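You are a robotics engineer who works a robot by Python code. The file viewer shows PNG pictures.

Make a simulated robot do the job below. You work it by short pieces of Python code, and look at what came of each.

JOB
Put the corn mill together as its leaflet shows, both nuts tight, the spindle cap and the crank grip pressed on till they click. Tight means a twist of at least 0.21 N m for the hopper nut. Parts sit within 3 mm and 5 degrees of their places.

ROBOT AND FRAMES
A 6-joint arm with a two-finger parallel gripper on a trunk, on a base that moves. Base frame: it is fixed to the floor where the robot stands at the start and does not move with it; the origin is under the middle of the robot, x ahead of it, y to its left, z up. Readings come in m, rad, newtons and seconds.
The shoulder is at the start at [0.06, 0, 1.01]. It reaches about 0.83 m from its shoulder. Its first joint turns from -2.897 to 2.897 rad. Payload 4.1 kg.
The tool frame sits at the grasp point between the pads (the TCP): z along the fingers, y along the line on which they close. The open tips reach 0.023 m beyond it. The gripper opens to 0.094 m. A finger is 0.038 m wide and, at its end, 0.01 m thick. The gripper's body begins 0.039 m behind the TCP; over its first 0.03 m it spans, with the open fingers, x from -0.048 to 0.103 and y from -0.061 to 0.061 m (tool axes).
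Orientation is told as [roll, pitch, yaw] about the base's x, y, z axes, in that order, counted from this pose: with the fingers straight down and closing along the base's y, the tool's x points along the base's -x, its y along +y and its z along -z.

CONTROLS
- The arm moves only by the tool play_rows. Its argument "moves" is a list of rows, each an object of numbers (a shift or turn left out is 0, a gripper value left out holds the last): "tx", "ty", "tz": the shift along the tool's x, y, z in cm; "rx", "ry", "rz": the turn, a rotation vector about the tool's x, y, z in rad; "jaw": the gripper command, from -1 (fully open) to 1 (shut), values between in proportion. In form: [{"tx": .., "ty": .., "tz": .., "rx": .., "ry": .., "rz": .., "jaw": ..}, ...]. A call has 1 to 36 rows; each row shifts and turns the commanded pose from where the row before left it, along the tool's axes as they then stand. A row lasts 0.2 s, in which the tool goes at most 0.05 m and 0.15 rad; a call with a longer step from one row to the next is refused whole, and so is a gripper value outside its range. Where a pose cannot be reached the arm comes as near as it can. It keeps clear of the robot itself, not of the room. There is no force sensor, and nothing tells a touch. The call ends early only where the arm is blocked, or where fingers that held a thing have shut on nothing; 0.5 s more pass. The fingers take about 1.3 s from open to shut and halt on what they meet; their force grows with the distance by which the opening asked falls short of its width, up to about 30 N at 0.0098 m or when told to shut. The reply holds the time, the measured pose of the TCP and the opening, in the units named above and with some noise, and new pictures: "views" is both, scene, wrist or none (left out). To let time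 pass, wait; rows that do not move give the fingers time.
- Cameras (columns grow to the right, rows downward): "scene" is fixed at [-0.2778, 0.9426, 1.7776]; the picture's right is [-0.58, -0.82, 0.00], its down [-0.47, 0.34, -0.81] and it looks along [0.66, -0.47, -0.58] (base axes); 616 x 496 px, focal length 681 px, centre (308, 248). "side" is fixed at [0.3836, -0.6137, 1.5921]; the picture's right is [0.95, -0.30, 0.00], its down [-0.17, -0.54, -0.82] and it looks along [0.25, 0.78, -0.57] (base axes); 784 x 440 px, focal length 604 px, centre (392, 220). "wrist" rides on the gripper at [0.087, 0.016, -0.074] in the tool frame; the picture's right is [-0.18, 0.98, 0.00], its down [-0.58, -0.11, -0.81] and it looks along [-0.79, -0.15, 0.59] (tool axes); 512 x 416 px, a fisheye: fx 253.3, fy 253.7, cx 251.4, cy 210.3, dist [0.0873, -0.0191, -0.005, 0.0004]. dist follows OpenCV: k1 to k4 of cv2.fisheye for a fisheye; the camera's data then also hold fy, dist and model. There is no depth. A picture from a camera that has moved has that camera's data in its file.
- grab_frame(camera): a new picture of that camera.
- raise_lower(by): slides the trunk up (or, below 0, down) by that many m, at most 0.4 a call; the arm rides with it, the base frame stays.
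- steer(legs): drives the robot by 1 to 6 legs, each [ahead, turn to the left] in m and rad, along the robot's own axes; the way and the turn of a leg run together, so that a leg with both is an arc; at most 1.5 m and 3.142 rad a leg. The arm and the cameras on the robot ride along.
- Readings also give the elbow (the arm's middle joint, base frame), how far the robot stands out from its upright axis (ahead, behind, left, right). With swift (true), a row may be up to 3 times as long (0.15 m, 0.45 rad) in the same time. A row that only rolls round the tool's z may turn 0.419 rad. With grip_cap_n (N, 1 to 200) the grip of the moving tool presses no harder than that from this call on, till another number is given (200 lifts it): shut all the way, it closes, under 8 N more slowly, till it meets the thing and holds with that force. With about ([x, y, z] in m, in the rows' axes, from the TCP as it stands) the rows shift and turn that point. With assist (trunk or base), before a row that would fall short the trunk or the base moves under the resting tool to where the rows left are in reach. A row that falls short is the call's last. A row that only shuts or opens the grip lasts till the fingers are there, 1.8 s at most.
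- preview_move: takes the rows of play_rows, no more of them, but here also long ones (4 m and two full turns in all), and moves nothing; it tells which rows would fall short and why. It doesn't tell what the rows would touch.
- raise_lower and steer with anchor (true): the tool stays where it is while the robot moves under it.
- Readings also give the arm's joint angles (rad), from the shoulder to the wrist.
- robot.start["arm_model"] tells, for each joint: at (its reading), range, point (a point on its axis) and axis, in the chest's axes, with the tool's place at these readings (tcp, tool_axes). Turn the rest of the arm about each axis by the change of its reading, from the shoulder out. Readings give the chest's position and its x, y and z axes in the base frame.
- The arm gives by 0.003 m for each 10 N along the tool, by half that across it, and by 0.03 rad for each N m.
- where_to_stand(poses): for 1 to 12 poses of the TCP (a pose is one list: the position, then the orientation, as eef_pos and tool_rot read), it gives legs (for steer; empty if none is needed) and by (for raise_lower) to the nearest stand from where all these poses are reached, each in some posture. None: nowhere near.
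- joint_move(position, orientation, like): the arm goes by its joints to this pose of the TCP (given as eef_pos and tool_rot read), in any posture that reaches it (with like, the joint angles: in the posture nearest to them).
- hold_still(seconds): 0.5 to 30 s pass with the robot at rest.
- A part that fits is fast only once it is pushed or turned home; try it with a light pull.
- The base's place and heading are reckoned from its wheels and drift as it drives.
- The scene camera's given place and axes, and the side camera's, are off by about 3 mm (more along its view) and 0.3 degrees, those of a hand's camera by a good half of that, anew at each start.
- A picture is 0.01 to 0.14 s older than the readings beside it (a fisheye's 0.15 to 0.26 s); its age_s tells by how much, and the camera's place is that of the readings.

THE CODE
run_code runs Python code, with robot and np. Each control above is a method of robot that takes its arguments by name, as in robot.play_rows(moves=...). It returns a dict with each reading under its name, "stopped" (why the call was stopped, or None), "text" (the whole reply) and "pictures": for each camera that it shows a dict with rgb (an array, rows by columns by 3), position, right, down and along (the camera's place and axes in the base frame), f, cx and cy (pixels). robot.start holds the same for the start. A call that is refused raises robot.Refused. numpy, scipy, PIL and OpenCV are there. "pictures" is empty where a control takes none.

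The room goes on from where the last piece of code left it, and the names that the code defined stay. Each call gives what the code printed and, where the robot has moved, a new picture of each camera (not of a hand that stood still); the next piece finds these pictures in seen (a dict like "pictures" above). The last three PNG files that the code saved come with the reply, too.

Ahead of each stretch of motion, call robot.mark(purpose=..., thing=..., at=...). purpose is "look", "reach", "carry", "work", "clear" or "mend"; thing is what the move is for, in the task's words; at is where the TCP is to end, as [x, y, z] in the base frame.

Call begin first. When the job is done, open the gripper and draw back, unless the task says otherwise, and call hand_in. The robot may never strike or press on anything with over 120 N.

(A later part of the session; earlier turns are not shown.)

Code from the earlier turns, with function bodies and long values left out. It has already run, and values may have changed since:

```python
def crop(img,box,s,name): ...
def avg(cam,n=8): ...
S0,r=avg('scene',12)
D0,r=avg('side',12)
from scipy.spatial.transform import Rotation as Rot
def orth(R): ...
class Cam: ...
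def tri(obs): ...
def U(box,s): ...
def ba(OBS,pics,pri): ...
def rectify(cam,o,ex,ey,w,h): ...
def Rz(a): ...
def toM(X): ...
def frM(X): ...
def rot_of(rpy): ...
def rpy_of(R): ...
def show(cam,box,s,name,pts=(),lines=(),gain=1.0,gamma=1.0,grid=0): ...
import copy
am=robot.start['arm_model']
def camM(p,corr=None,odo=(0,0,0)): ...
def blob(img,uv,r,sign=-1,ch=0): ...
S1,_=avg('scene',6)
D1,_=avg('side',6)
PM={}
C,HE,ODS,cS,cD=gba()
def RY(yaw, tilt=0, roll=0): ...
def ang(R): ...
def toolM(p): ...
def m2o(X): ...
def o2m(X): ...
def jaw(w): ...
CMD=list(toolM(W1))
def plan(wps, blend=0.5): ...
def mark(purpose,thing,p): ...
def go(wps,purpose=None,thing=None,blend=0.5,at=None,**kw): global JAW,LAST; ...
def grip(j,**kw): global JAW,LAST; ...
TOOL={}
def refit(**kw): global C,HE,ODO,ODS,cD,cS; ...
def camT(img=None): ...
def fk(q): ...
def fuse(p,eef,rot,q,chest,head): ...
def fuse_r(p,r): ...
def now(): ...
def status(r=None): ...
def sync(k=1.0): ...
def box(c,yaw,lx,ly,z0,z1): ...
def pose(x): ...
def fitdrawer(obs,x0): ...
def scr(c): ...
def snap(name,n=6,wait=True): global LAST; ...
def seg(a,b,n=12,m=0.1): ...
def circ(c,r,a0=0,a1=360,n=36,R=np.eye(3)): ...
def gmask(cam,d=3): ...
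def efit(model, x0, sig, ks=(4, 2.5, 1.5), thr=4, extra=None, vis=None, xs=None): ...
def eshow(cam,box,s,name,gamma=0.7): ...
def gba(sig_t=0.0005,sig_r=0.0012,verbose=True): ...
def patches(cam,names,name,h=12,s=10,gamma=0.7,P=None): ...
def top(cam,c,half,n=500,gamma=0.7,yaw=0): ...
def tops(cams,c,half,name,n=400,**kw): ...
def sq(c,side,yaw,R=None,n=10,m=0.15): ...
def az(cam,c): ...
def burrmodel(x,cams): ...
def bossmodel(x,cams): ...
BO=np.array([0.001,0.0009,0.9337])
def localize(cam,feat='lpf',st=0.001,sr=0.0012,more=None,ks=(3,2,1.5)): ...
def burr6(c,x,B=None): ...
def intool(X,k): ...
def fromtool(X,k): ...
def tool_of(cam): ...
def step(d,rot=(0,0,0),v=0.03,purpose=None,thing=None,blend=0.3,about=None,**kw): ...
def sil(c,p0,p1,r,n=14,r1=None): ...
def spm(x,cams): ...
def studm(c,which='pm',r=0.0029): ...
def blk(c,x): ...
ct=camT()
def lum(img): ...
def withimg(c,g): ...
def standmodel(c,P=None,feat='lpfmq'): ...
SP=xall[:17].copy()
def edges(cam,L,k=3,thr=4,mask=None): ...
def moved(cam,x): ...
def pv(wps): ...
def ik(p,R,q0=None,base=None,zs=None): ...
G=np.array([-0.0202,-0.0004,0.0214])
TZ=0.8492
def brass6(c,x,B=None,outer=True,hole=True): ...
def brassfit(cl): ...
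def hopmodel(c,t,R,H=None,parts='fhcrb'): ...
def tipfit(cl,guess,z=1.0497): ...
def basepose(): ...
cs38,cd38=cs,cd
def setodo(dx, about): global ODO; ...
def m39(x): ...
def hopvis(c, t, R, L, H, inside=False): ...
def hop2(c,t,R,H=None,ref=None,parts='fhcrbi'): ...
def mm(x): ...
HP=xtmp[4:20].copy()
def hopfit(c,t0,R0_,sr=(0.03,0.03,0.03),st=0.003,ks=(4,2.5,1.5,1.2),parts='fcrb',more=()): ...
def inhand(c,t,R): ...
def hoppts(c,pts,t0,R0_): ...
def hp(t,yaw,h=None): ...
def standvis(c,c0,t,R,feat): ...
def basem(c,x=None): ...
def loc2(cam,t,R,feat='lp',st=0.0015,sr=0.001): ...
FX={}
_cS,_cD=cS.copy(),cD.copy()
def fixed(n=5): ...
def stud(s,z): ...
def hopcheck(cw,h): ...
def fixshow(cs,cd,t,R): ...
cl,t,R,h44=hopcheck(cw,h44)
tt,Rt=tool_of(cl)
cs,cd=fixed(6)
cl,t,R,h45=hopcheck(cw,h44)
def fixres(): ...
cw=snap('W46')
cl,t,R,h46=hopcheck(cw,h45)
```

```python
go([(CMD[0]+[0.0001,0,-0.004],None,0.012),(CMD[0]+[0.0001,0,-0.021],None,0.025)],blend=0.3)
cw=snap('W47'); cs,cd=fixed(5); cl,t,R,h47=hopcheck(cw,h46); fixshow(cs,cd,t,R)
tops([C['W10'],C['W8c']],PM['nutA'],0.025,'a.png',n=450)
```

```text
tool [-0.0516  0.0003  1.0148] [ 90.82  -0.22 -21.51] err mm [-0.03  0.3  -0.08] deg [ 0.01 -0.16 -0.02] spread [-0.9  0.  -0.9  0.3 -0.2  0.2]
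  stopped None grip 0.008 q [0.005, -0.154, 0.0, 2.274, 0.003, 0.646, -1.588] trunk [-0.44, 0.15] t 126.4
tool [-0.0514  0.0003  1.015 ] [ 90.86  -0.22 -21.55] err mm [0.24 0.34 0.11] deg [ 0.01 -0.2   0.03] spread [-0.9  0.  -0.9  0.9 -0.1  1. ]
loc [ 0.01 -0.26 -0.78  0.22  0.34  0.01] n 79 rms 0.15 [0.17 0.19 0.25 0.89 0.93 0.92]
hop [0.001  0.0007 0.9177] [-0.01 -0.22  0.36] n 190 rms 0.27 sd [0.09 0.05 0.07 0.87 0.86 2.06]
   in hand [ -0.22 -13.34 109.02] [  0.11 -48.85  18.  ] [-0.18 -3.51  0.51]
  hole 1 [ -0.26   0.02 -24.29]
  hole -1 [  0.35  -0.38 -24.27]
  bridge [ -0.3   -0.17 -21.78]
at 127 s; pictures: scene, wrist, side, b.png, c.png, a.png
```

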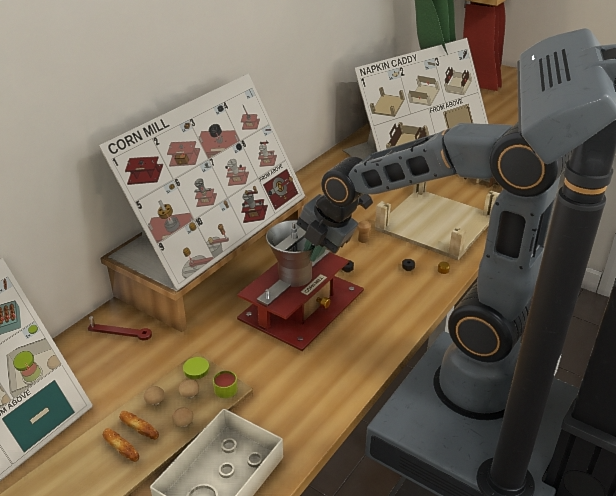

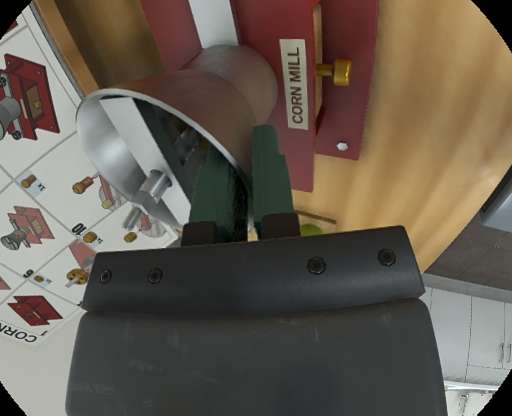

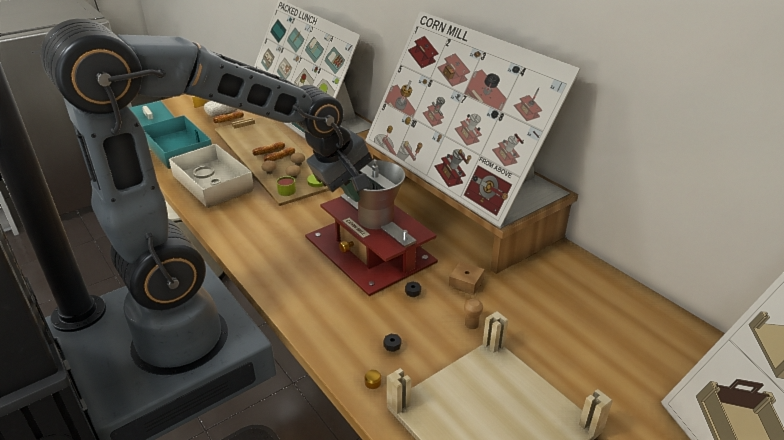

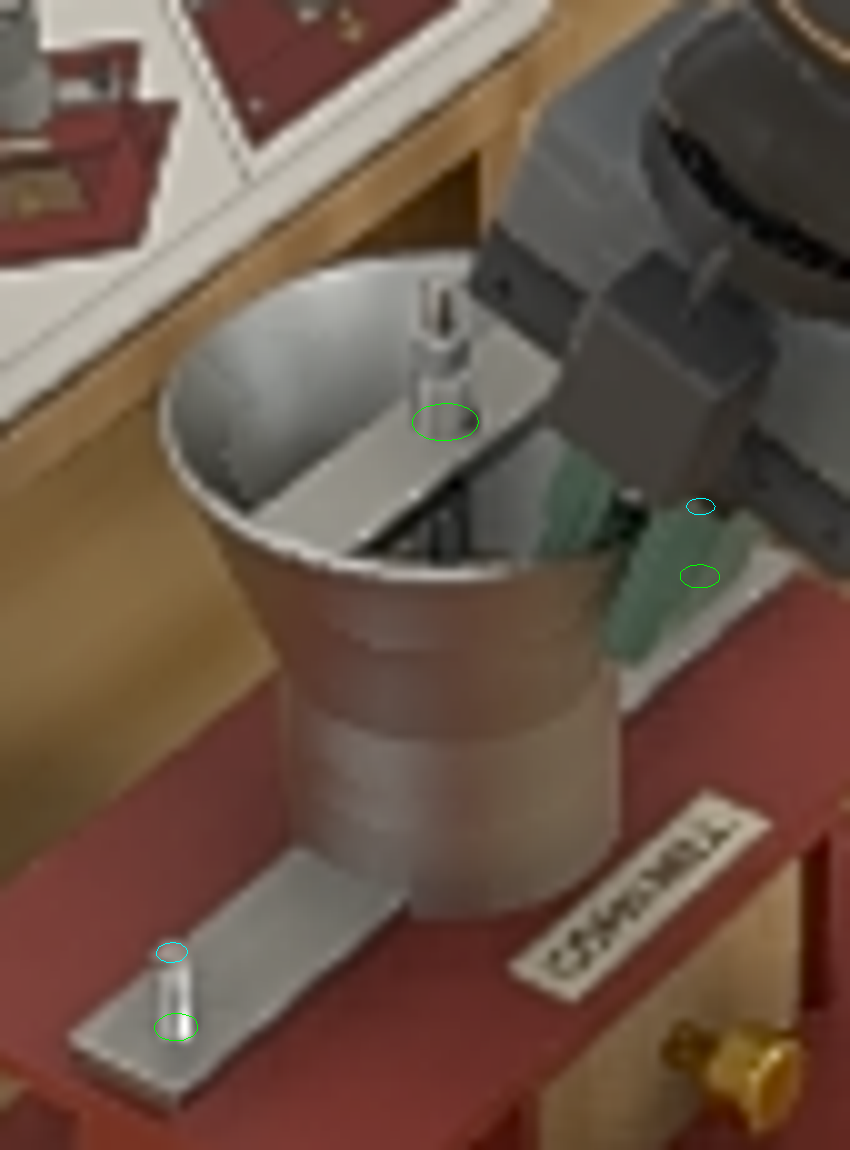

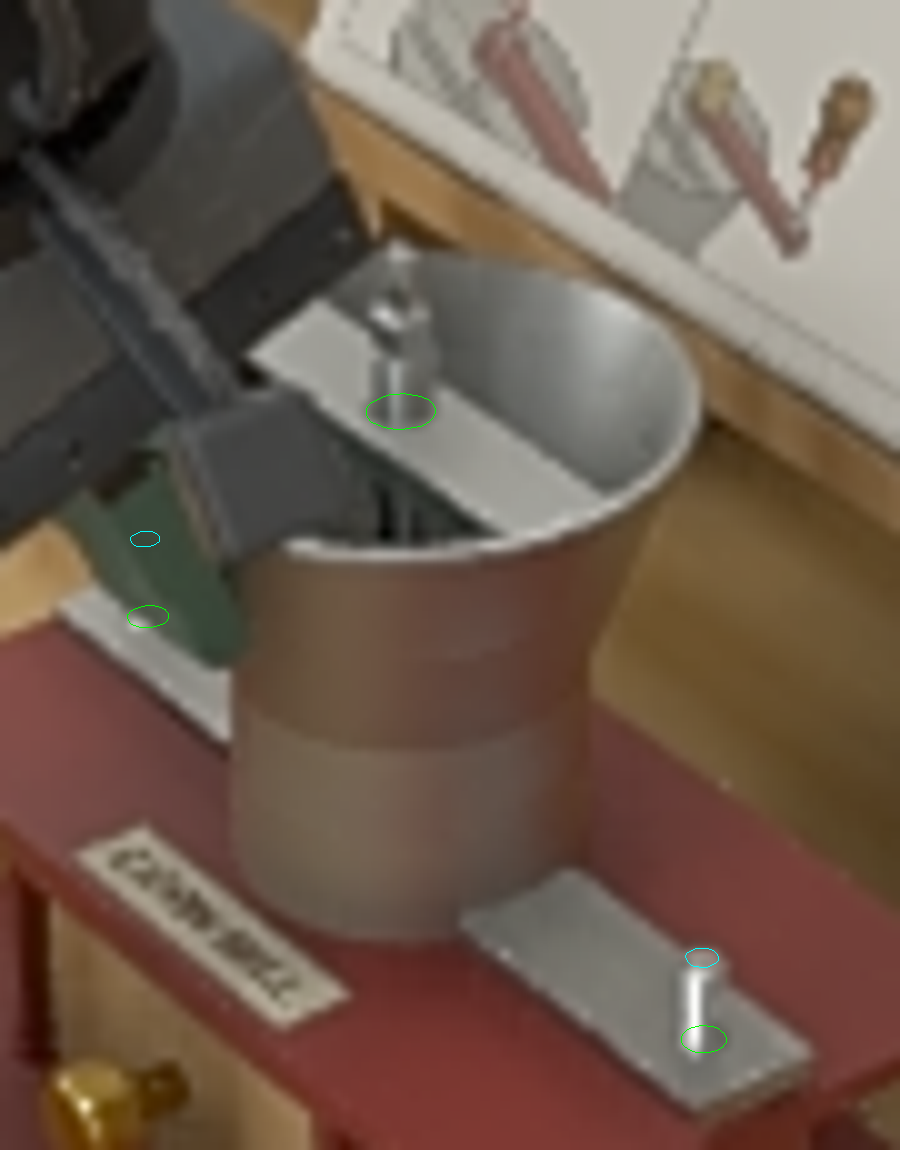

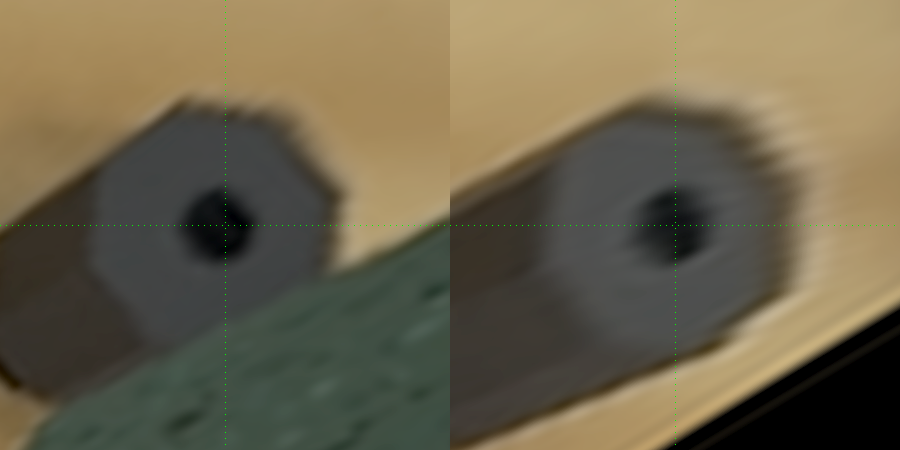

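```python
print(ct.onz(np.array([[97,252.],[404,226]]),-0.039))
def boxpts(lo,hi,d=0.004):
    g=[np.linspace(l,h,max(2,int(np.ceil((h-l)/d))+1)) for l,h in zip(lo,hi)]; P=np.array(np.meshgrid(*g)).reshape(3,-1).T
    return P[(np.isclose(P,lo)|np.isclose(P,hi)).any(1)]
def boxlines(lo,hi):
    import itertools; V=list(itertools.product(*zip(lo,hi))); return [np.array([a,b]) for a in V for b in V if a<b and sum(x!=y for x,y in zip(a,b))==1]
def gboxes(w):
    B=[([-.026,-.052,-.05],[.026,.052,-.039]),([-.030,-.054,-.088],[.030,.054,-.05]),([-.049,-.02,-.1],[-.03,.02,-.06]),([.078,-.002,-.108],[.12,.038,-.062]),([.03,0,-.115],[.09,.025,-.088])]
    F=[]
    for s in (1,-1):
        for th,z0,z1 in ((.0105,.008,.023),(.0145,-.039,.008)): y=sorted([s*w/2,s*(w/2+th)]); F.append(([-.0195,y[0],z0],[.0195,y[1],z1]))
    return B,F
sph=np.random.RandomState(0).randn(500,3); sph/=np.linalg.norm(sph,axis=1,keepdims=True)
BODYP=np.vstack([boxpts(*b) for b in gboxes(0.03)[0]]+[circ([0,0,z],0.04,n=40) for z in np.arange(-0.14,-0.087,0.005)]+[sph*0.058+[0,0,-0.177]])
def sdbox(P,lo,hi):
    q=np.maximum(np.array(lo)-P,P-np.array(hi)); return np.linalg.norm(np.maximum(q,0),axis=1)+np.minimum(q.max(1),0)
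def sdcyl(P,c,r,z0,z1):
    q=np.c_[np.hypot(P[:,0]-c[0],P[:,1]-c[1])-r,np.maximum(z0-P[:,2],P[:,2]-z1)]; return np.linalg.norm(np.maximum(q,0),axis=1)+np.minimum(q.max(1),0)
def sdhop(P):
    r=np.hypot(P[:,0]-BO[0],P[:,1]-BO[1]); z=P[:,2]-SP[0]
    q=np.c_[(r-np.interp(z,[0,.044,.1],[.035,.035,.056]))*0.94,z-0.102]; return np.minimum(np.linalg.norm(np.maximum(q,0),axis=1)+np.minimum(q.max(1),0),sdcyl(P,BO,0.006,1,1.05))
def sdleaf(P):
    A=Rot.from_euler('y',np.radians(30)).as_matrix(); return sdbox((P-[0.124,0.001,0.963])@A,[0,-0.211,0],[0.008,0.211,0.302])
ENV=dict(hop=sdhop,plate=lambda P:sdbox(P,[-0.059,-0.111,0.85],[0.061,0.113,0.9176]),feet=lambda P:sdbox(P,[-0.0135,-0.107,0.9],[0.0155,0.109,0.9235]),base=lambda P:sdbox(P,[-0.099,-0.114,0.8],[0.064,0.116,0.86]),
 knob=lambda P:sdbox(P,[-0.08,-0.01,0.87],[-0.05,0.013,0.895]),shelf=lambda P:np.minimum(sdbox(P,[0.118,-0.222,0.943],[0.33,0.224,0.96]),sdbox(P,[0.128,-0.209,0.8],[0.33,0.211,0.95])),leaf=sdleaf,table=lambda P:P[:,2]-0.849,
 block=lambda P:sdcyl(P,[0.07,-0.192],0.035,0.8,0.876),grip=lambda P:sdcyl(P,[0.002,-0.277],0.016,0.8,0.899),caddy=lambda P:sdbox(P,[-0.23,-0.57,0.8],[0.01,-0.33,0.92]),wall=lambda P:0.325-P[:,0])
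def armpts(q,base=None):
    b,h=basepose(); pts=[np.array(am['point'][i]) for i in (1,3,4,5)]; out=[]
    for k,i0 in zip(pts,(1,3,4,5)):
        for i in range(i0-1,-1,-1):
            ax_=np.array(am['axis'][i])
            if ax_.any(): o=np.array(am['point'][i]); k=Rot.from_rotvec(ax_*(q[i]-am['at'][i])).as_matrix()@(k-o)+o
        out.append(b+Rz(np.radians(h))@k)
    return np.vstack([np.linspace(out[0],out[1],15),np.linspace(out[2],out[3],15)])
def clear(p,R,w,q=None,n=3):
    P=np.array(p)+np.vstack([BODYP]+[boxpts(*b) for b in gboxes(w)[1]])@R.T; d={k:f(P).min() for k,f in ENV.items()}
    if q is not None: A=armpts(q); d.update({'arm-'+k:f(A).min()-0.05 for k,f in ENV.items()})
    return [(k,round(float(v)*1000,1)) for k,v in sorted(d.items(),key=lambda kv:kv[1])[:n]]
t38,R38=TOOL['W38']; ln=[t38+l@R38.T for b in sum(gboxes(0.026),[]) for l in boxlines(*b)]
show(cd38,(400,60,520,230),6.5,'a.png',lines=ln); show(cs38,(290,80,400,200),8,'b.png',lines=ln)
for al in (52,62):
    Gn=np.array([-0.019,-0.0004,0.023])-0.002*np.array([np.cos(np.radians(al)),0,np.sin(np.radians(al))])
    for s,phis in ((1,[190,180,170,160,135,90,60,45,35,25]),(-1,[-25,-35,-45,-60,-90,-135,-160,-170,-180])):
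        for ph_ in phis:
            R=RY(ph_,-al); p=stud(s,0.9255)-R@Gn; q,er=ik(p,R,[0,0.5,0,1.6,-s*0.8,1.2,-np.radians(ph_)*0.8]); print(al,ph_,q,er,clear(p,R,0.04,q,4))
```

```text
[[ 0.0248 -0.0485 -0.039 ]
 [ 0.0239  0.0479 -0.039 ]]
52 190 [-0.19  0.06  0.    2.47 -0.12 -0.29 -3.  ] 0.0115 [('hop', -12.9), ('feet', 1.6), ('plate', 7.5), ('arm-hop', 47.9)]
52 180 [-0.33  0.08  0.    2.46 -2.36  0.37 -0.54] 0.0 [('hop', -7.2), ('feet', 1.6), ('plate', 7.5), ('base', 65.1)]
52 170 [-0.41  0.11  0.    2.42 -1.96  0.49 -0.75] 0.0 [('feet', 1.6), ('hop', 1.9), ('plate', 7.5), ('base', 65.1)]
52 160 [-0.47  0.15  0.    2.36 -1.69  0.62 -0.84] 0.0 [('feet', 1.6), ('plate', 7.5), ('hop', 11.1), ('base', 65.1)]
52 135 [-0.56  0.28  0.    2.17 -1.25  0.94 -0.87] 0.0 [('feet', 1.6), ('plate', 7.5), ('hop', 15.7), ('base', 65.1)]
52 90 [-0.52  0.56  0.    1.73 -0.76  1.47 -0.72] 0.0 [('feet', 5.1), ('plate', 7.5), ('hop', 31.7), ('shelf', 63.7)]
52 60 [-0.42  0.71  0.    1.46 -0.49  1.75 -0.51] 0.0 [('feet', 2.1), ('plate', 7.5), ('hop', 19.6), ('shelf', 34.4)]
52 45 [-0.36  0.77  0.    1.36 -0.34  1.86 -0.37] 0.0 [('feet', 1.6), ('plate', 7.5), ('leaf', 11.2), ('hop', 16.2)]
52 35 [-0.32  0.8   0.    1.31 -0.24  1.92 -0.27] 0.0 [('leaf', -2.8), ('feet', 1.6), ('arm-leaf', 4.3), ('plate', 7.5)]
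52 25 [-0.27  0.81  0.    1.27 -0.13  1.95 -0.15] 0.0 [('arm-leaf', -4.4), ('leaf', -3.9), ('feet', 1.6), ('plate', 7.5)]
52 -25 [0.28 0.81 0.   1.27 0.14 1.95 0.15] 0.0 [('arm-leaf', -4.3), ('leaf', -4.0), ('feet', 1.6), ('plate', 7.5)]
52 -35 [0.32 0.8  0.   1.31 0.25 1.92 0.27] 0.0 [('leaf', -3.5), ('feet', 1.6), ('arm-leaf', 2.9), ('plate', 7.5)]
52 -45 [0.36 0.77 0.   1.36 0.35 1.86 0.38] 0.0 [('feet', 1.6), ('plate', 7.5), ('leaf', 10.4), ('hop', 15.7)]
52 -60 [0.42 0.71 0.   1.46 0.49 1.75 0.52] 0.0 [('feet', 3.0), ('plate', 7.5), ('hop', 19.5), ('shelf', 33.4)]
52 -90 [0.52 0.56 0.   1.73 0.76 1.46 0.72] 0.0 [('feet', 5.1), ('plate', 7.5), ('hop', 31.7), ('shelf', 62.4)]
52 -135 [0.56 0.28 0.   2.17 1.25 0.94 0.88] 0.0 [('feet', 1.6), ('plate', 7.5), ('hop', 16.2), ('base', 65.1)]
52 -160 [0.47 0.15 0.   2.36 1.69 0.62 0.84] 0.0 [('feet', 1.6), ('plate', 7.5), ('hop', 11.2), ('base', 65.1)]
52 -170 [0.41 0.11 0.   2.42 1.97 0.49 0.75] 0.0 [('feet', 1.6), ('hop', 2.1), ('plate', 7.5), ('base', 65.1)]
52 -180 [0.33 0.08 0.   2.46 2.37 0.37 0.53] 0.0 [('hop', -6.8), ('feet', 1.6), ('plate', 7.5), ('base', 65.1)]
62 190 [-0.18  0.09  0.    2.55 -0.12 -0.58 -3.  ] 0.0171 [('hop', -7.1), ('feet', 1.6), ('plate', 7.5), ('arm-hop', 54.0)]
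62 180 [-0.36  0.12  0.    2.54 -2.59  0.64 -0.28] 0.0 [('feet', 1.6), ('hop', 3.1), ('plate', 7.5), ('knob', 59.9)]
62 170 [-0.45  0.15  0.    2.49 -2.23  0.72 -0.45] 0.0 [('feet', 1.6), ('plate', 7.5), ('hop', 12.8), ('base', 65.1)]
62 160 [-0.52  0.19  0.    2.42 -1.93  0.81 -0.56] 0.0 [('feet', 1.6), ('plate', 7.5), ('hop', 18.7), ('base', 65.1)]
62 135 [-0.62  0.34  0.    2.19 -1.4   1.08 -0.69] 0.0 [('feet', 1.6), ('plate', 7.5), ('hop', 19.9), ('base', 65.1)]
62 90 [-0.56  0.64  0.    1.69 -0.84  1.59 -0.67] 0.0 [('feet', 5.1), ('plate', 7.5), ('hop', 36.8), ('shelf', 63.7)]
62 60 [-0.44  0.81  0.    1.38 -0.56  1.9  -0.51] 0.0 [('feet', 2.0), ('plate', 7.5), ('leaf', 18.2), ('shelf', 21.7)]
62 45 [-0.37  0.86  0.    1.27 -0.4   2.01 -0.38] 0.0036 [('arm-leaf', -4.7), ('leaf', -3.6), ('feet', 1.6), ('plate', 7.5)]
62 35 [-0.33  0.86  0.    1.26 -0.28  2.01 -0.27] 0.0142 [('arm-leaf', -11.2), ('leaf', -3.9), ('feet', 1.6), ('shelf', 7.2)]
62 25 [-0.28  0.86  0.    1.26 -0.16  2.01 -0.15] 0.0212 [('arm-leaf', -18.6), ('leaf', -3.9), ('shelf', -0.4), ('feet', 1.6)]
62 -25 [0.28 0.86 0.   1.26 0.16 2.01 0.16] 0.0211 [('arm-leaf', -19.9), ('leaf', -3.8), ('shelf', -1.3), ('feet', 1.6)]
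62 -35 [0.33 0.86 0.   1.26 0.29 2.01 0.28] 0.014 [('arm-leaf', -12.6), ('leaf', -4.0), ('feet', 1.6), ('shelf', 6.2)]
62 -45 [0.38 0.86 0.   1.27 0.4  2.01 0.39] 0.0033 [('arm-leaf', -4.6), ('leaf', -3.9), ('feet', 1.6), ('plate', 7.5)]
62 -60 [0.45 0.81 0.   1.38 0.56 1.9  0.52] 0.0 [('feet', 3.0), ('plate', 7.5), ('leaf', 17.0), ('shelf', 20.6)]
62 -90 [0.56 0.64 0.   1.69 0.85 1.59 0.67] 0.0 [('feet', 5.1), ('plate', 7.5), ('hop', 36.8), ('shelf', 62.3)]
62 -135 [0.62 0.34 0.   2.19 1.41 1.08 0.69] 0.0 [('feet', 1.6), ('plate', 7.5), ('hop', 20.2), ('base', 65.1)]
62 -160 [0.53 0.19 0.   2.42 1.94 0.81 0.56] 0.0 [('feet', 1.6), ('plate', 7.5), ('hop', 19.3), ('base', 65.1)]
62 -170 [0.45 0.15 0.   2.49 2.23 0.71 0.44] 0.0 [('feet', 1.6), ('plate', 7.5), ('hop', 12.9), ('base', 65.1)]
62 -180 [0.36 0.12 0.   2.54 2.6  0.64 0.28] 0.0 [('feet', 1.6), ('hop', 3.3), ('plate', 7.5), ('knob', 60.8)]
at 127 s; pictures: a.png, b.png
```

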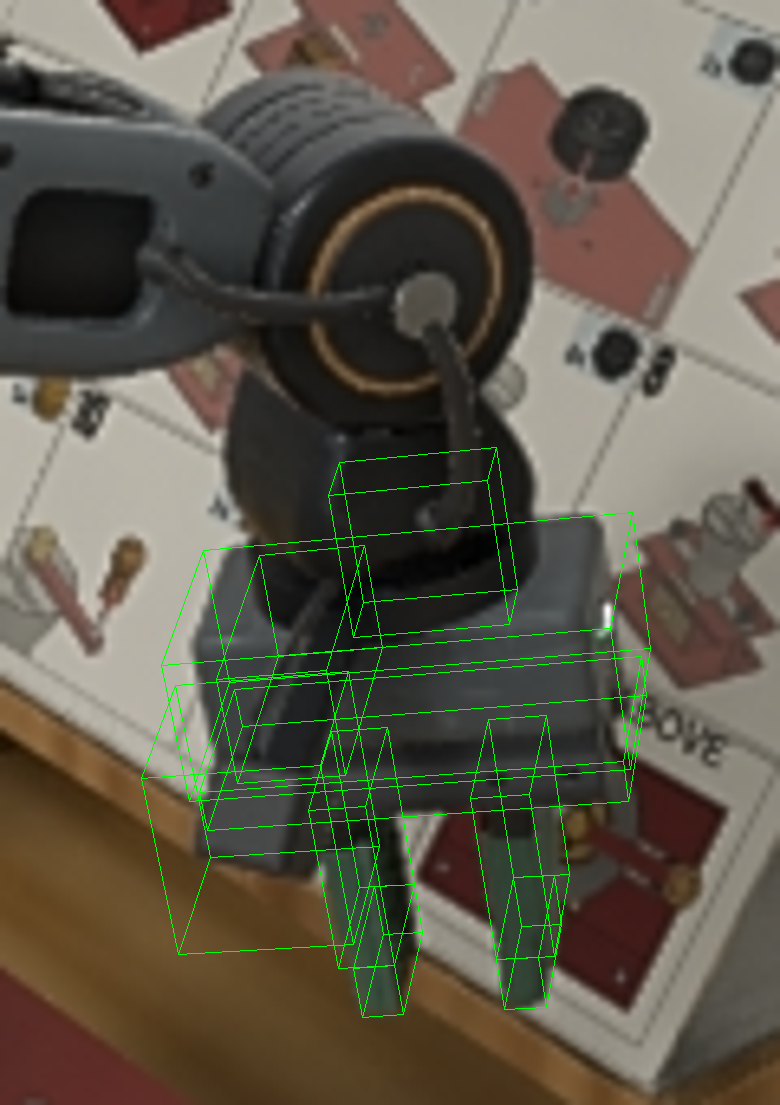

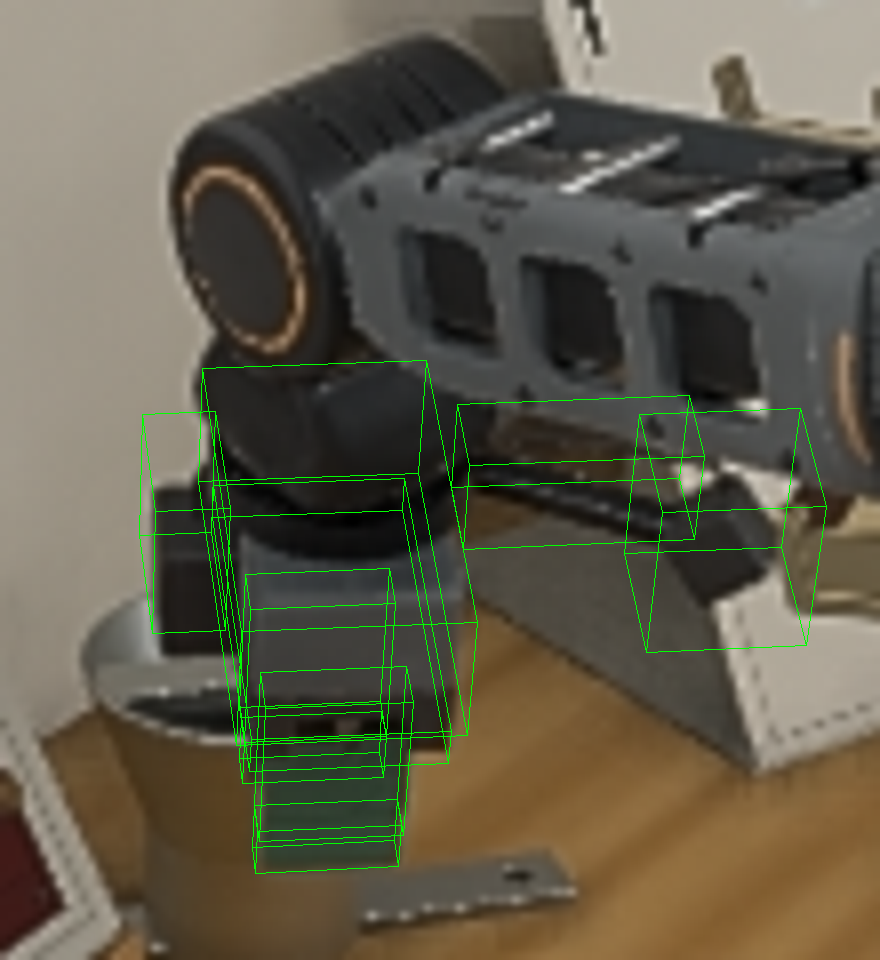

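```python
_gb=gboxes
def gboxes(w):
    B,F=_gb(w); B[2]=([-.049,-.02,-.09],[-.03,.02,-.051]); B[3]=([.075,0.0,-.102],[.115,.036,-.062]); return B,F
BODYP=np.vstack([boxpts(*b) for b in gboxes(0.03)[0]]+[circ([0,0,z],0.04,n=40) for z in np.arange(-0.14,-0.087,0.005)]+[sph*0.06+[0,0,-0.177]])
def checkpath(wps,w=0.04,blend=0.5,skip=0):
    rows,path,_=plan(wps,blend); q=None; worst={}
    for i,(p,R) in enumerate(path):
        q,er=ik(p,R,q)
        if i>=skip:
            for k,v in clear(p,R,w,q,4):
                if v<worst.get(k,(99,))[0]: worst[k]=(v,i)
    print(len(rows),'rows; q',q,er,sorted(worst.items(),key=lambda kv:kv[1])[:6]); return min(v[0] for v in worst.values())
Rn=RY(82.5,-52); pn=np.r_[PM['nutA'][:2],TZ+0.0025]-Rn@G
wps=[(CMD[0]-0.042*CMD[1][:,2],None,0.08),([-0.115,-0.07,1.065],RY(88,-12,-12),0.15,jaw(0.044)),(pn+[0,0.01,0.12],Rn,0.18),(pn+[0,0,0.03],Rn,0.15)]
if checkpath(wps,0.044,skip=4)>8:
    mark('clear','hopper',wps[0][0]); grip(jaw(0.022))
    go(wps,'reach','first hopper nut',at=pn)
    cw=snap('W48'); cs,cd=fixed(4); tops([cw],PM['nutA'],0.025,'a.png',n=700,gamma=0.5)
```

```text
17 rows; q [ 0.32  0.27  0.    2.4  -1.37  0.91 -0.61] 0.0 [('hop', (21.2, 4)), ('table', (32.3, 16)), ('arm-hop', (43.0, 14)), ('plate', (50.8, 16)), ('caddy', (78.7, 13))]
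tool [-0.0514  0.0003  1.015 ] [ 90.86  -0.22 -21.55] err mm [0.2  0.33 0.07] deg [ 0.   -0.2   0.03] spread [-0.8  0.  -0.8  0.7 -0.2  1.2]
  stopped None grip 0.0217 q [0.005, -0.154, 0.0, 2.272, 0.003, 0.646, -1.588] trunk [-0.44, 0.15] t 127.6
tool [-0.1387 -0.2343  0.9109] [ 82.42 -52.    -0.27] err mm [ 0.37 -0.95  0.06] deg [-0.02 -0.16  0.13] spread [-2.   1.2 -1.3  0.3  0.7 -0.2]
  stopped None grip 0.0438 q [0.323, 0.269, 0.0, 2.393, -1.377, 0.908, -0.609] trunk [-0.44, 0.15] t 131.4
tool [-0.1387 -0.2343  0.9108] [ 82.49 -51.99  -0.21] err mm [ 0.39 -0.95 -0.02] deg [-0.01 -0.13  0.16] spread [-2.   1.3 -1.3  0.4  0.7 -0.1]
at 132 s; pictures: scene, wrist, side, a.png
```

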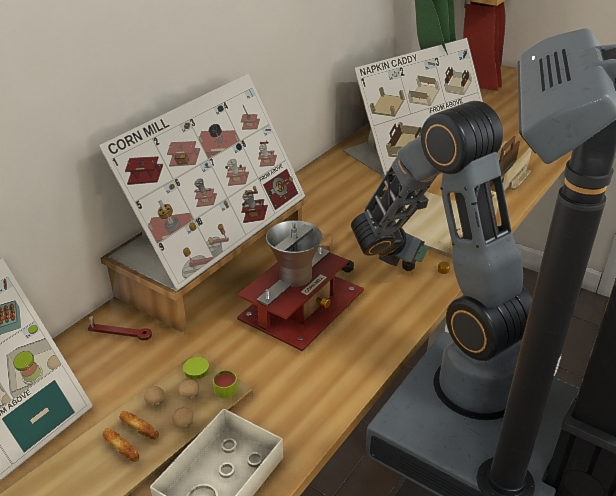

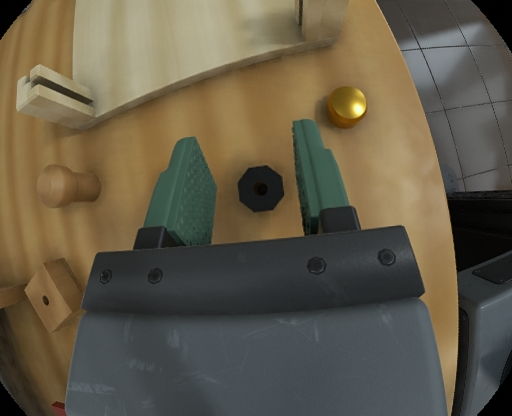

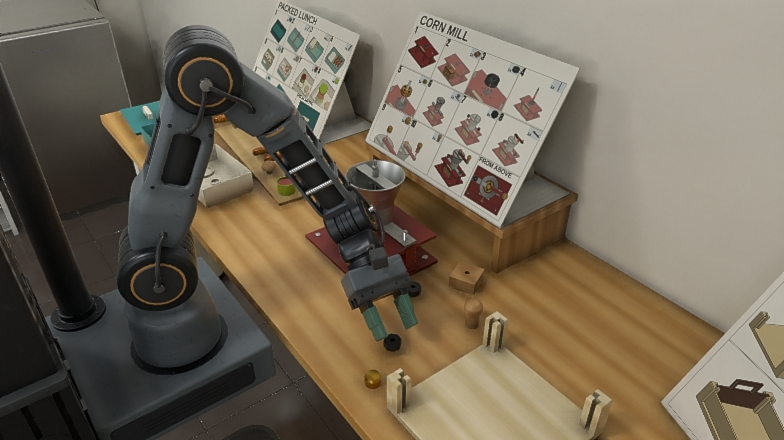

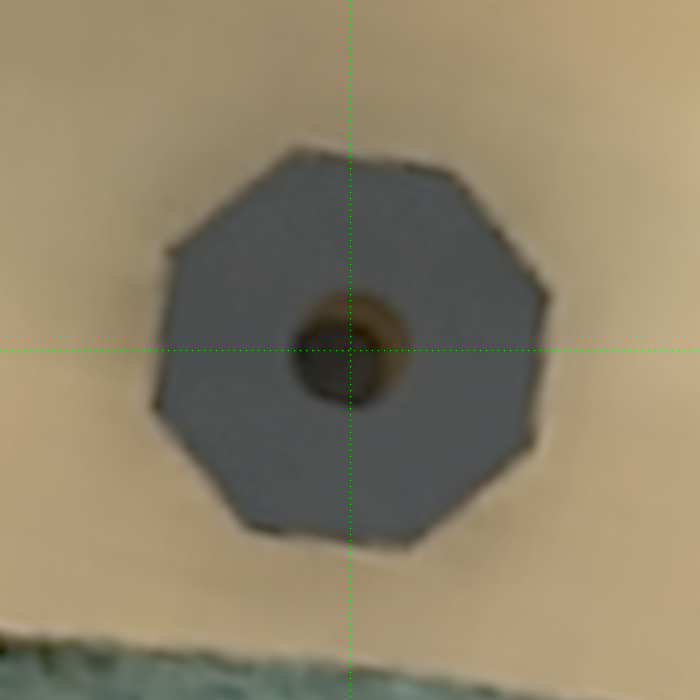

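```python
NAF=0.0272
def octa(c,yaw,af,R=np.eye(3),n=8):
    r=af/2/np.cos(np.pi/8); q=[np.array(c)+R@[r*np.cos(yaw+np.pi/8+i*np.pi/4),r*np.sin(yaw+np.pi/8+i*np.pi/4),0] for i in range(9)]; return [seg(q[i],q[i+1],n,0.15) for i in range(8)]
def nutfit(c,p,yaw,sz=0.003,saf=1e-5,ks=(4,2.5,1.5)):
    x=efit(lambda x:[(c,L) for L in octa(x[:3],x[3],x[4])],np.r_[p,np.radians(yaw),NAF],[.002,.002,sz,.1,saf],ks=ks); print('nut',(x[:3]*1000).round(2),'yaw',round(np.degrees(x[3]),2),'af',round(x[4]*1000,2),'n',efit.info['n'],'rms',round(efit.info['rms'],2)); return x
x=nutfit(cw,PM['nutA'],82.5,1e-4,1e-3); NAF=x[4]
sync(0.7); Rn=RY(np.degrees(x[3]),-52); pn=np.r_[x[:2],TZ+0.0025]-Rn@G
go([(pn,Rn,0.06)],'reach','first hopper nut')
cw=snap('W49',4); x=nutfit(cw,x[:3],np.degrees(x[3])); print(intool(x[:3],'W49')*1000); nt0=intool(x[:3],'W49')
grip(1); cw=snap('W50',4); x=nutfit(cw,fromtool(nt0,'W50'),np.degrees(x[3]),0.0003); nt=intool(x[:3],'W50'); print(nt*1000)
upT=TOOL['W50'][1].T@np.array([0,0,1.]); NH=PM['nutA'][2]-TZ; nb=nt-NH*upT; print(NH)
R1=RY(147,-52); p1=stud(1,SP[13]+0.004)-R1@nb
wps=[(CMD[0]+[0,0,0.07],None,0.12),([-0.13,-0.08,1.0],RY(90,-52),0.18),([-0.11,0.09,1.0],RY(112,-52),0.18),(p1+[0,0.004,0.02],R1,0.16),(p1,R1,0.05)]
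checkpath(wps,0.028,skip=3)
```

```text
nut [-139.27 -237.87  868.07] yaw 83.61 af 27.75 n 64 rms 0.12
tool [-0.1389 -0.2338  0.8789] [ 83.26 -52.01  -0.2 ] err mm [ 0.27 -0.34 -1.92] deg [-0.03 -0.12 -0.2 ] spread [-1.6  1.2  0.7 -0.6  0.5  1.1]
  stopped None grip 0.0438 q [0.323, 0.367, 0.0, 2.402, -1.475, 0.887, -0.476] trunk [-0.44, 0.15] t 133.4
tool [-0.139  -0.2336  0.8794] [ 83.22 -52.    -0.25] err mm [ 0.15 -0.15 -1.4 ] deg [-0.02 -0.15 -0.2 ] spread [-1.6  1.1  0.7 -0.5  0.3  1.2]
nut [-138.37 -237.77  867.52] yaw 83.09 af 27.75 n 57 rms 0.24
[-6.8379 -1.0882 10.5318]
tool [-0.139  -0.2336  0.8794] [ 83.23 -52.01  -0.22] err mm [ 0.15 -0.14 -1.4 ] deg [-0.02 -0.13 -0.21] spread [-1.6  1.2  0.7 -0.5  0.3  1.2]
  stopped None grip 0.0287 q [0.323, 0.365, 0.0, 2.402, -1.473, 0.887, -0.478] trunk [-0.44, 0.15] t 134.8
tool [-0.139  -0.2336  0.8794] [ 83.16 -52.01  -0.27] err mm [ 0.15 -0.14 -1.4 ] deg [-0.03 -0.16 -0.24] spread [-1.6  1.2  0.7 -0.5  0.3  1.2]
nut [-138.97 -237.81  867.33] yaw 82.78 af 27.75 n 34 rms 0.2
[-6.9159 -0.504  10.7374]
0.018869990218025157
21 rows; q [-0.53  0.16  0.    2.25 -1.37  0.8  -0.97] 0.0 [('hop', (10.6, 16)), ('feet', (23.9, 20)), ('plate', (29.8, 20)), ('arm-hop', (43.1, 5)), ('table', (64.8, 3)), ('knob', (77.0, 10))]
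at 135 s; pictures: scene, wrist, side
```

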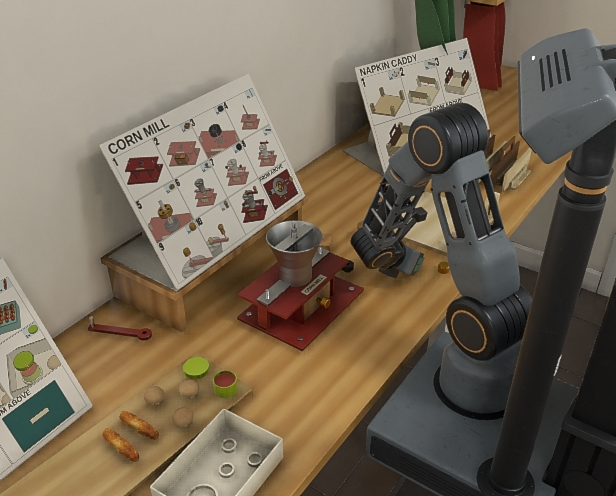

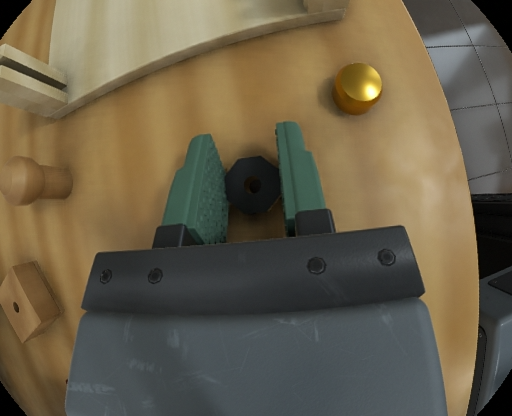

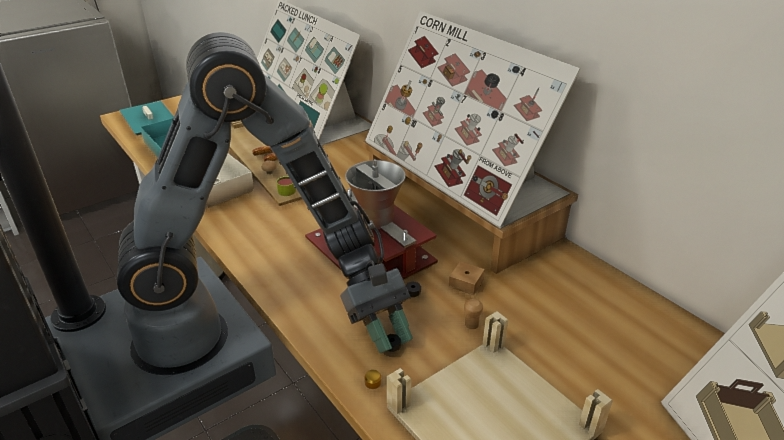

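```python
R1=RY(145,-52); p1=stud(1,SP[13]+0.004)-R1@nb
wps=[(CMD[0]+[0,0,0.07],None,0.12),([-0.13,-0.08,0.995],RY(90,-52),0.18),([-0.11,0.10,0.995],RY(112,-52),0.18),(p1+[0,0.004,0.012],R1,0.16),(p1,R1,0.05)]
if checkpath(wps,0.028,skip=3)>9:
    go(wps,'carry','first hopper nut')
    cw=snap('W51'); cs,cd=fixed(4)
    HT,HR=np.array([BO[0],BO[1],SP[0]]),Rz(SP[10])
    show(cw,(60,0,460,260),3.2,'a.png',gamma=0.6,lines=[L for _,L in standvis(cw,cw,HT,HR,'lp')+hop2(cw,HT,HR,None,(cw,HT,HR),'frb')]+[(circ(stud(1,SP[13]),0.003),1)])
    show(cw,(215,145,295,225),10,'b.png',gamma=0.6,lines=[(circ(stud(1,SP[13]),0.003),1)])
    show(cs,(220,215,330,325),8,'c.png',gamma=0.7)
```

```text
21 rows; q [-0.53  0.17  0.    2.24 -1.34  0.83 -0.97] 0.0 [('hop', (13.9, 17)), ('feet', (23.9, 20)), ('plate', (29.8, 20)), ('arm-hop', (42.5, 5)), ('table', (61.8, 3)), ('knob', (72.5, 11))]
tool [-0.0026  0.0951  0.9779] [144.99 -51.93   0.24] err mm [0.37 0.52 0.99] deg [-0.08  0.14 -0.19] spread [ 0.4 -1.5 -0.7  1.9 -0.4  0.5]
  stopped None grip 0.0287 q [-0.531, 0.173, 0.0, 2.229, -1.328, 0.834, -0.983] trunk [-0.44, 0.15] t 139.9
tool [-0.0027  0.0952  0.9779] [144.97 -51.99   0.25] err mm [0.29 0.63 1.01] deg [-0.12  0.1  -0.23] spread [ 0.4 -1.5 -0.6  1.9 -0.5  0.5]
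at 140 s; pictures: scene, wrist, side, a.png, b.png, c.png
```

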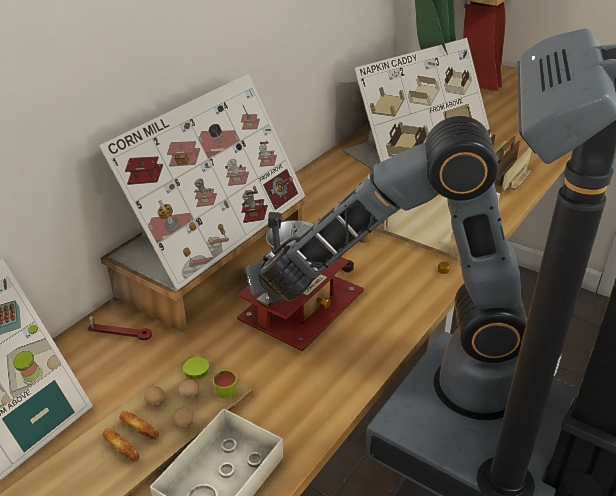

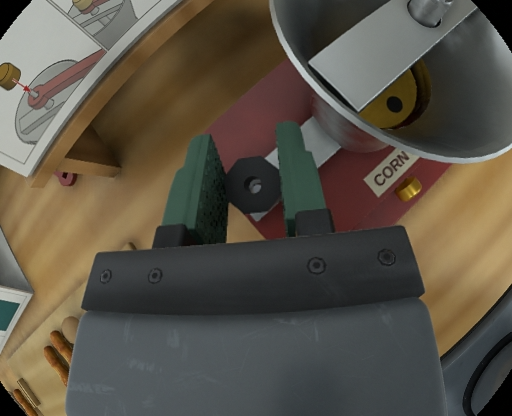

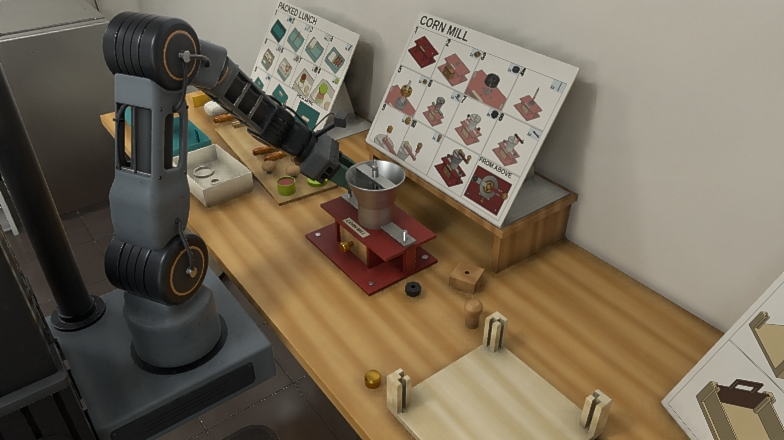

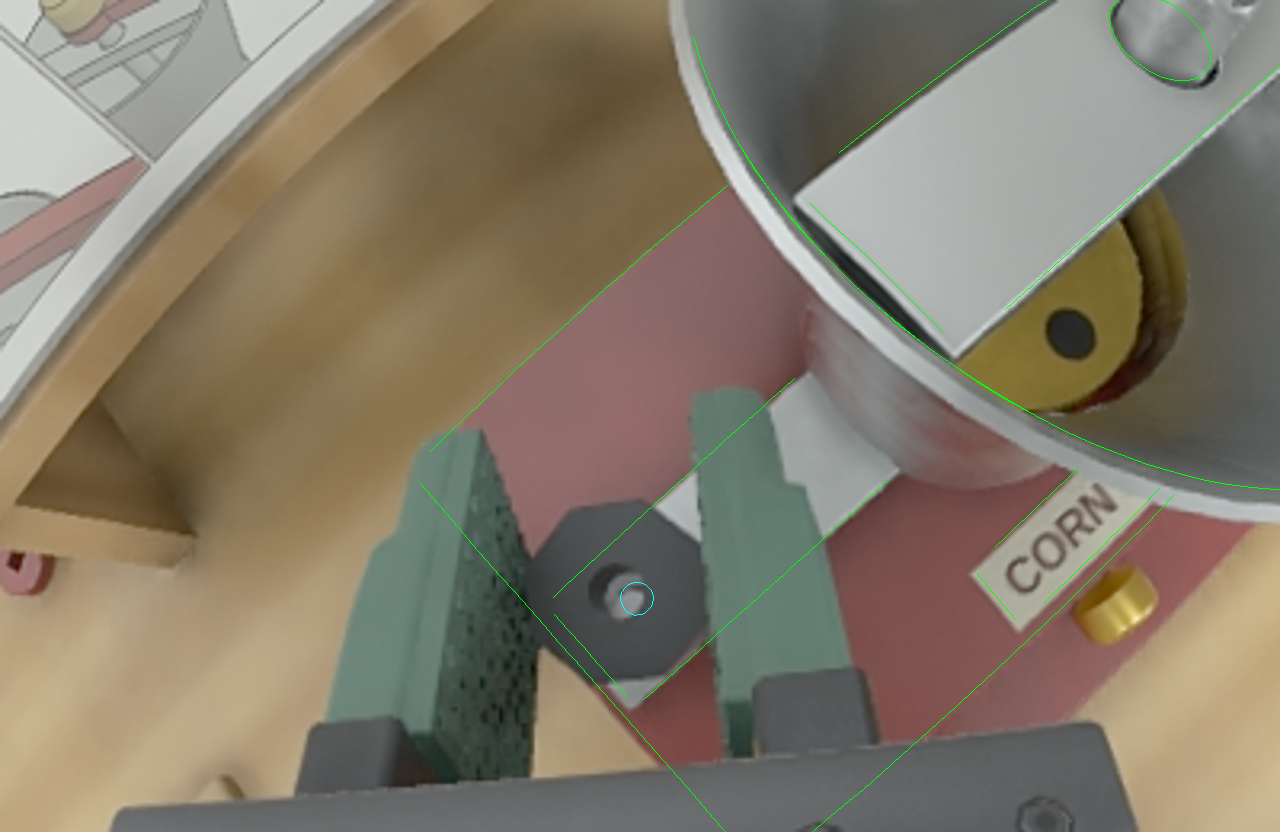

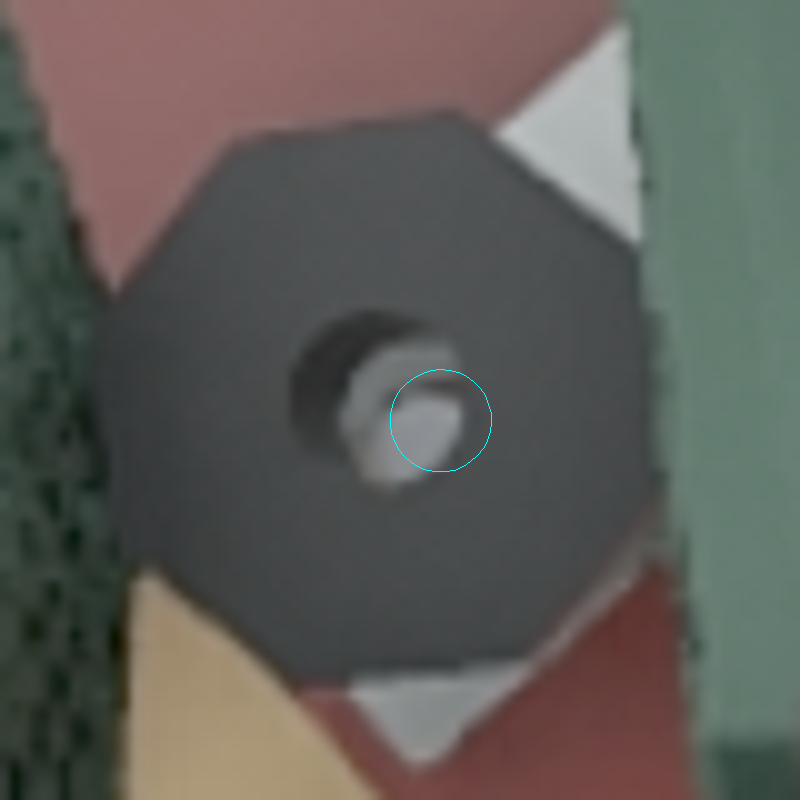

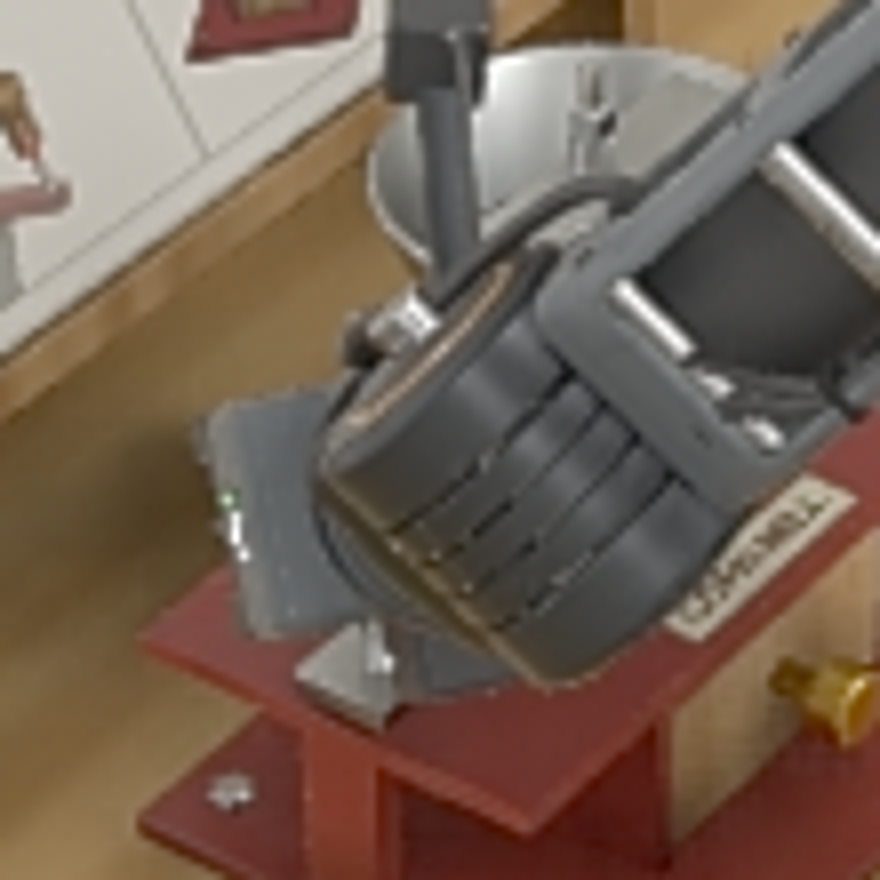

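```python
def loc3(cam,extra_hide=(),st=0.0015,sr=0.001,ks=(4,2.5,1.5)):
    Ls=[L for _,L in standvis(cam,cam,HT,HR,'lp')+hop2(cam,HT,HR,None,(cam,HT,HR),'f')]
    T=lambda *p:HT+HR@np.array(p)
    Ls+=[seg(T(k*HP[11],s*0.012,HP[9]),T(k*HP[11],s*0.045,HP[9]),6,0) for k in (1,-1) for s in (1,-1)]+[seg(T(-HP[11],k*HP[13],HP[9]),T(HP[11],k*HP[13],HP[9]),6) for k in (1,-1)]
    out=[]
    for L in Ls:
        v=np.ones(len(L),bool)
        for c_,r_ in extra_hide:
            d=L-cam.t; d/=np.linalg.norm(d,axis=1,keepdims=True); w=np.array(c_)-cam.t; v&=np.linalg.norm(w-d*(d@w)[:,None],axis=1)>r_
        if v.sum()>3: out.append(L[v])
    x=efit(lambda x:(lambda c:[(c,L) for L in out])(moved(cam,x)),np.zeros(6),[st]*3+[sr]*3,ks=ks); print('loc',(x*1000).round(2),'n',efit.info['n'],'rms',round(efit.info['rms'],2),(efit.info['sd'][:3]*1000).round(2)); return moved(cam,x)
def nutcheck(name,s,sz=0.0005):
    cw=snap(name,4); cl=loc3(cw,[(fromtool(nt,name),0.018)]); t,R=tool_of(cl); x=nutfit(cl,t+R@nt,ang(R)[0]+0.8*ang(R)[2]*-1,sz)
    print('  slip',((R.T@(x[:3]-t)-nt)*1000).round(2),'bottom-stud',((t+R@nb-stud(s,SP[13]))*1000).round(2),'gap to foot',round(((t+R@nb)[2]-SP[0]-0.0058)*1000,2),'z lag',round((t[2]-CMD[0][2])*1000,2),'yaw',ang(R)); return cl,x,t+R@nb-stud(s,SP[13])
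cl,x,e=nutcheck('W51b',1)
show(cl,(215,145,295,225),10,'b.png',gamma=0.6,lines=[(circ(stud(1,SP[13]),0.003),1),circ(x[:3],0.0042),circ(x[:3]-[0,0,NH],0.0042)])
```

```text
tool [-0.0027  0.0952  0.9779] [144.96 -51.99   0.25] err mm [0.29 0.63 1.01] deg [-0.12  0.1  -0.23] spread [ 0.4 -1.5 -0.6  1.9 -0.5  0.5]
loc [ 0.56 -1.69 -1.2   0.72  0.16  0.3 ] n 85 rms 0.26 [0.11 0.11 0.16]
nut [  1.39  91.47 965.  ] yaw 144.88 af 27.75 n 44 rms 0.19
  slip [ 0.19  0.16 -0.27] bottom-stud [ 0.76 -1.03  3.81] gap to foot 22.43 z lag -0.19 yaw [144.94 -51.96   0.21]
at 141 s; pictures: scene, wrist, side, b.png
```

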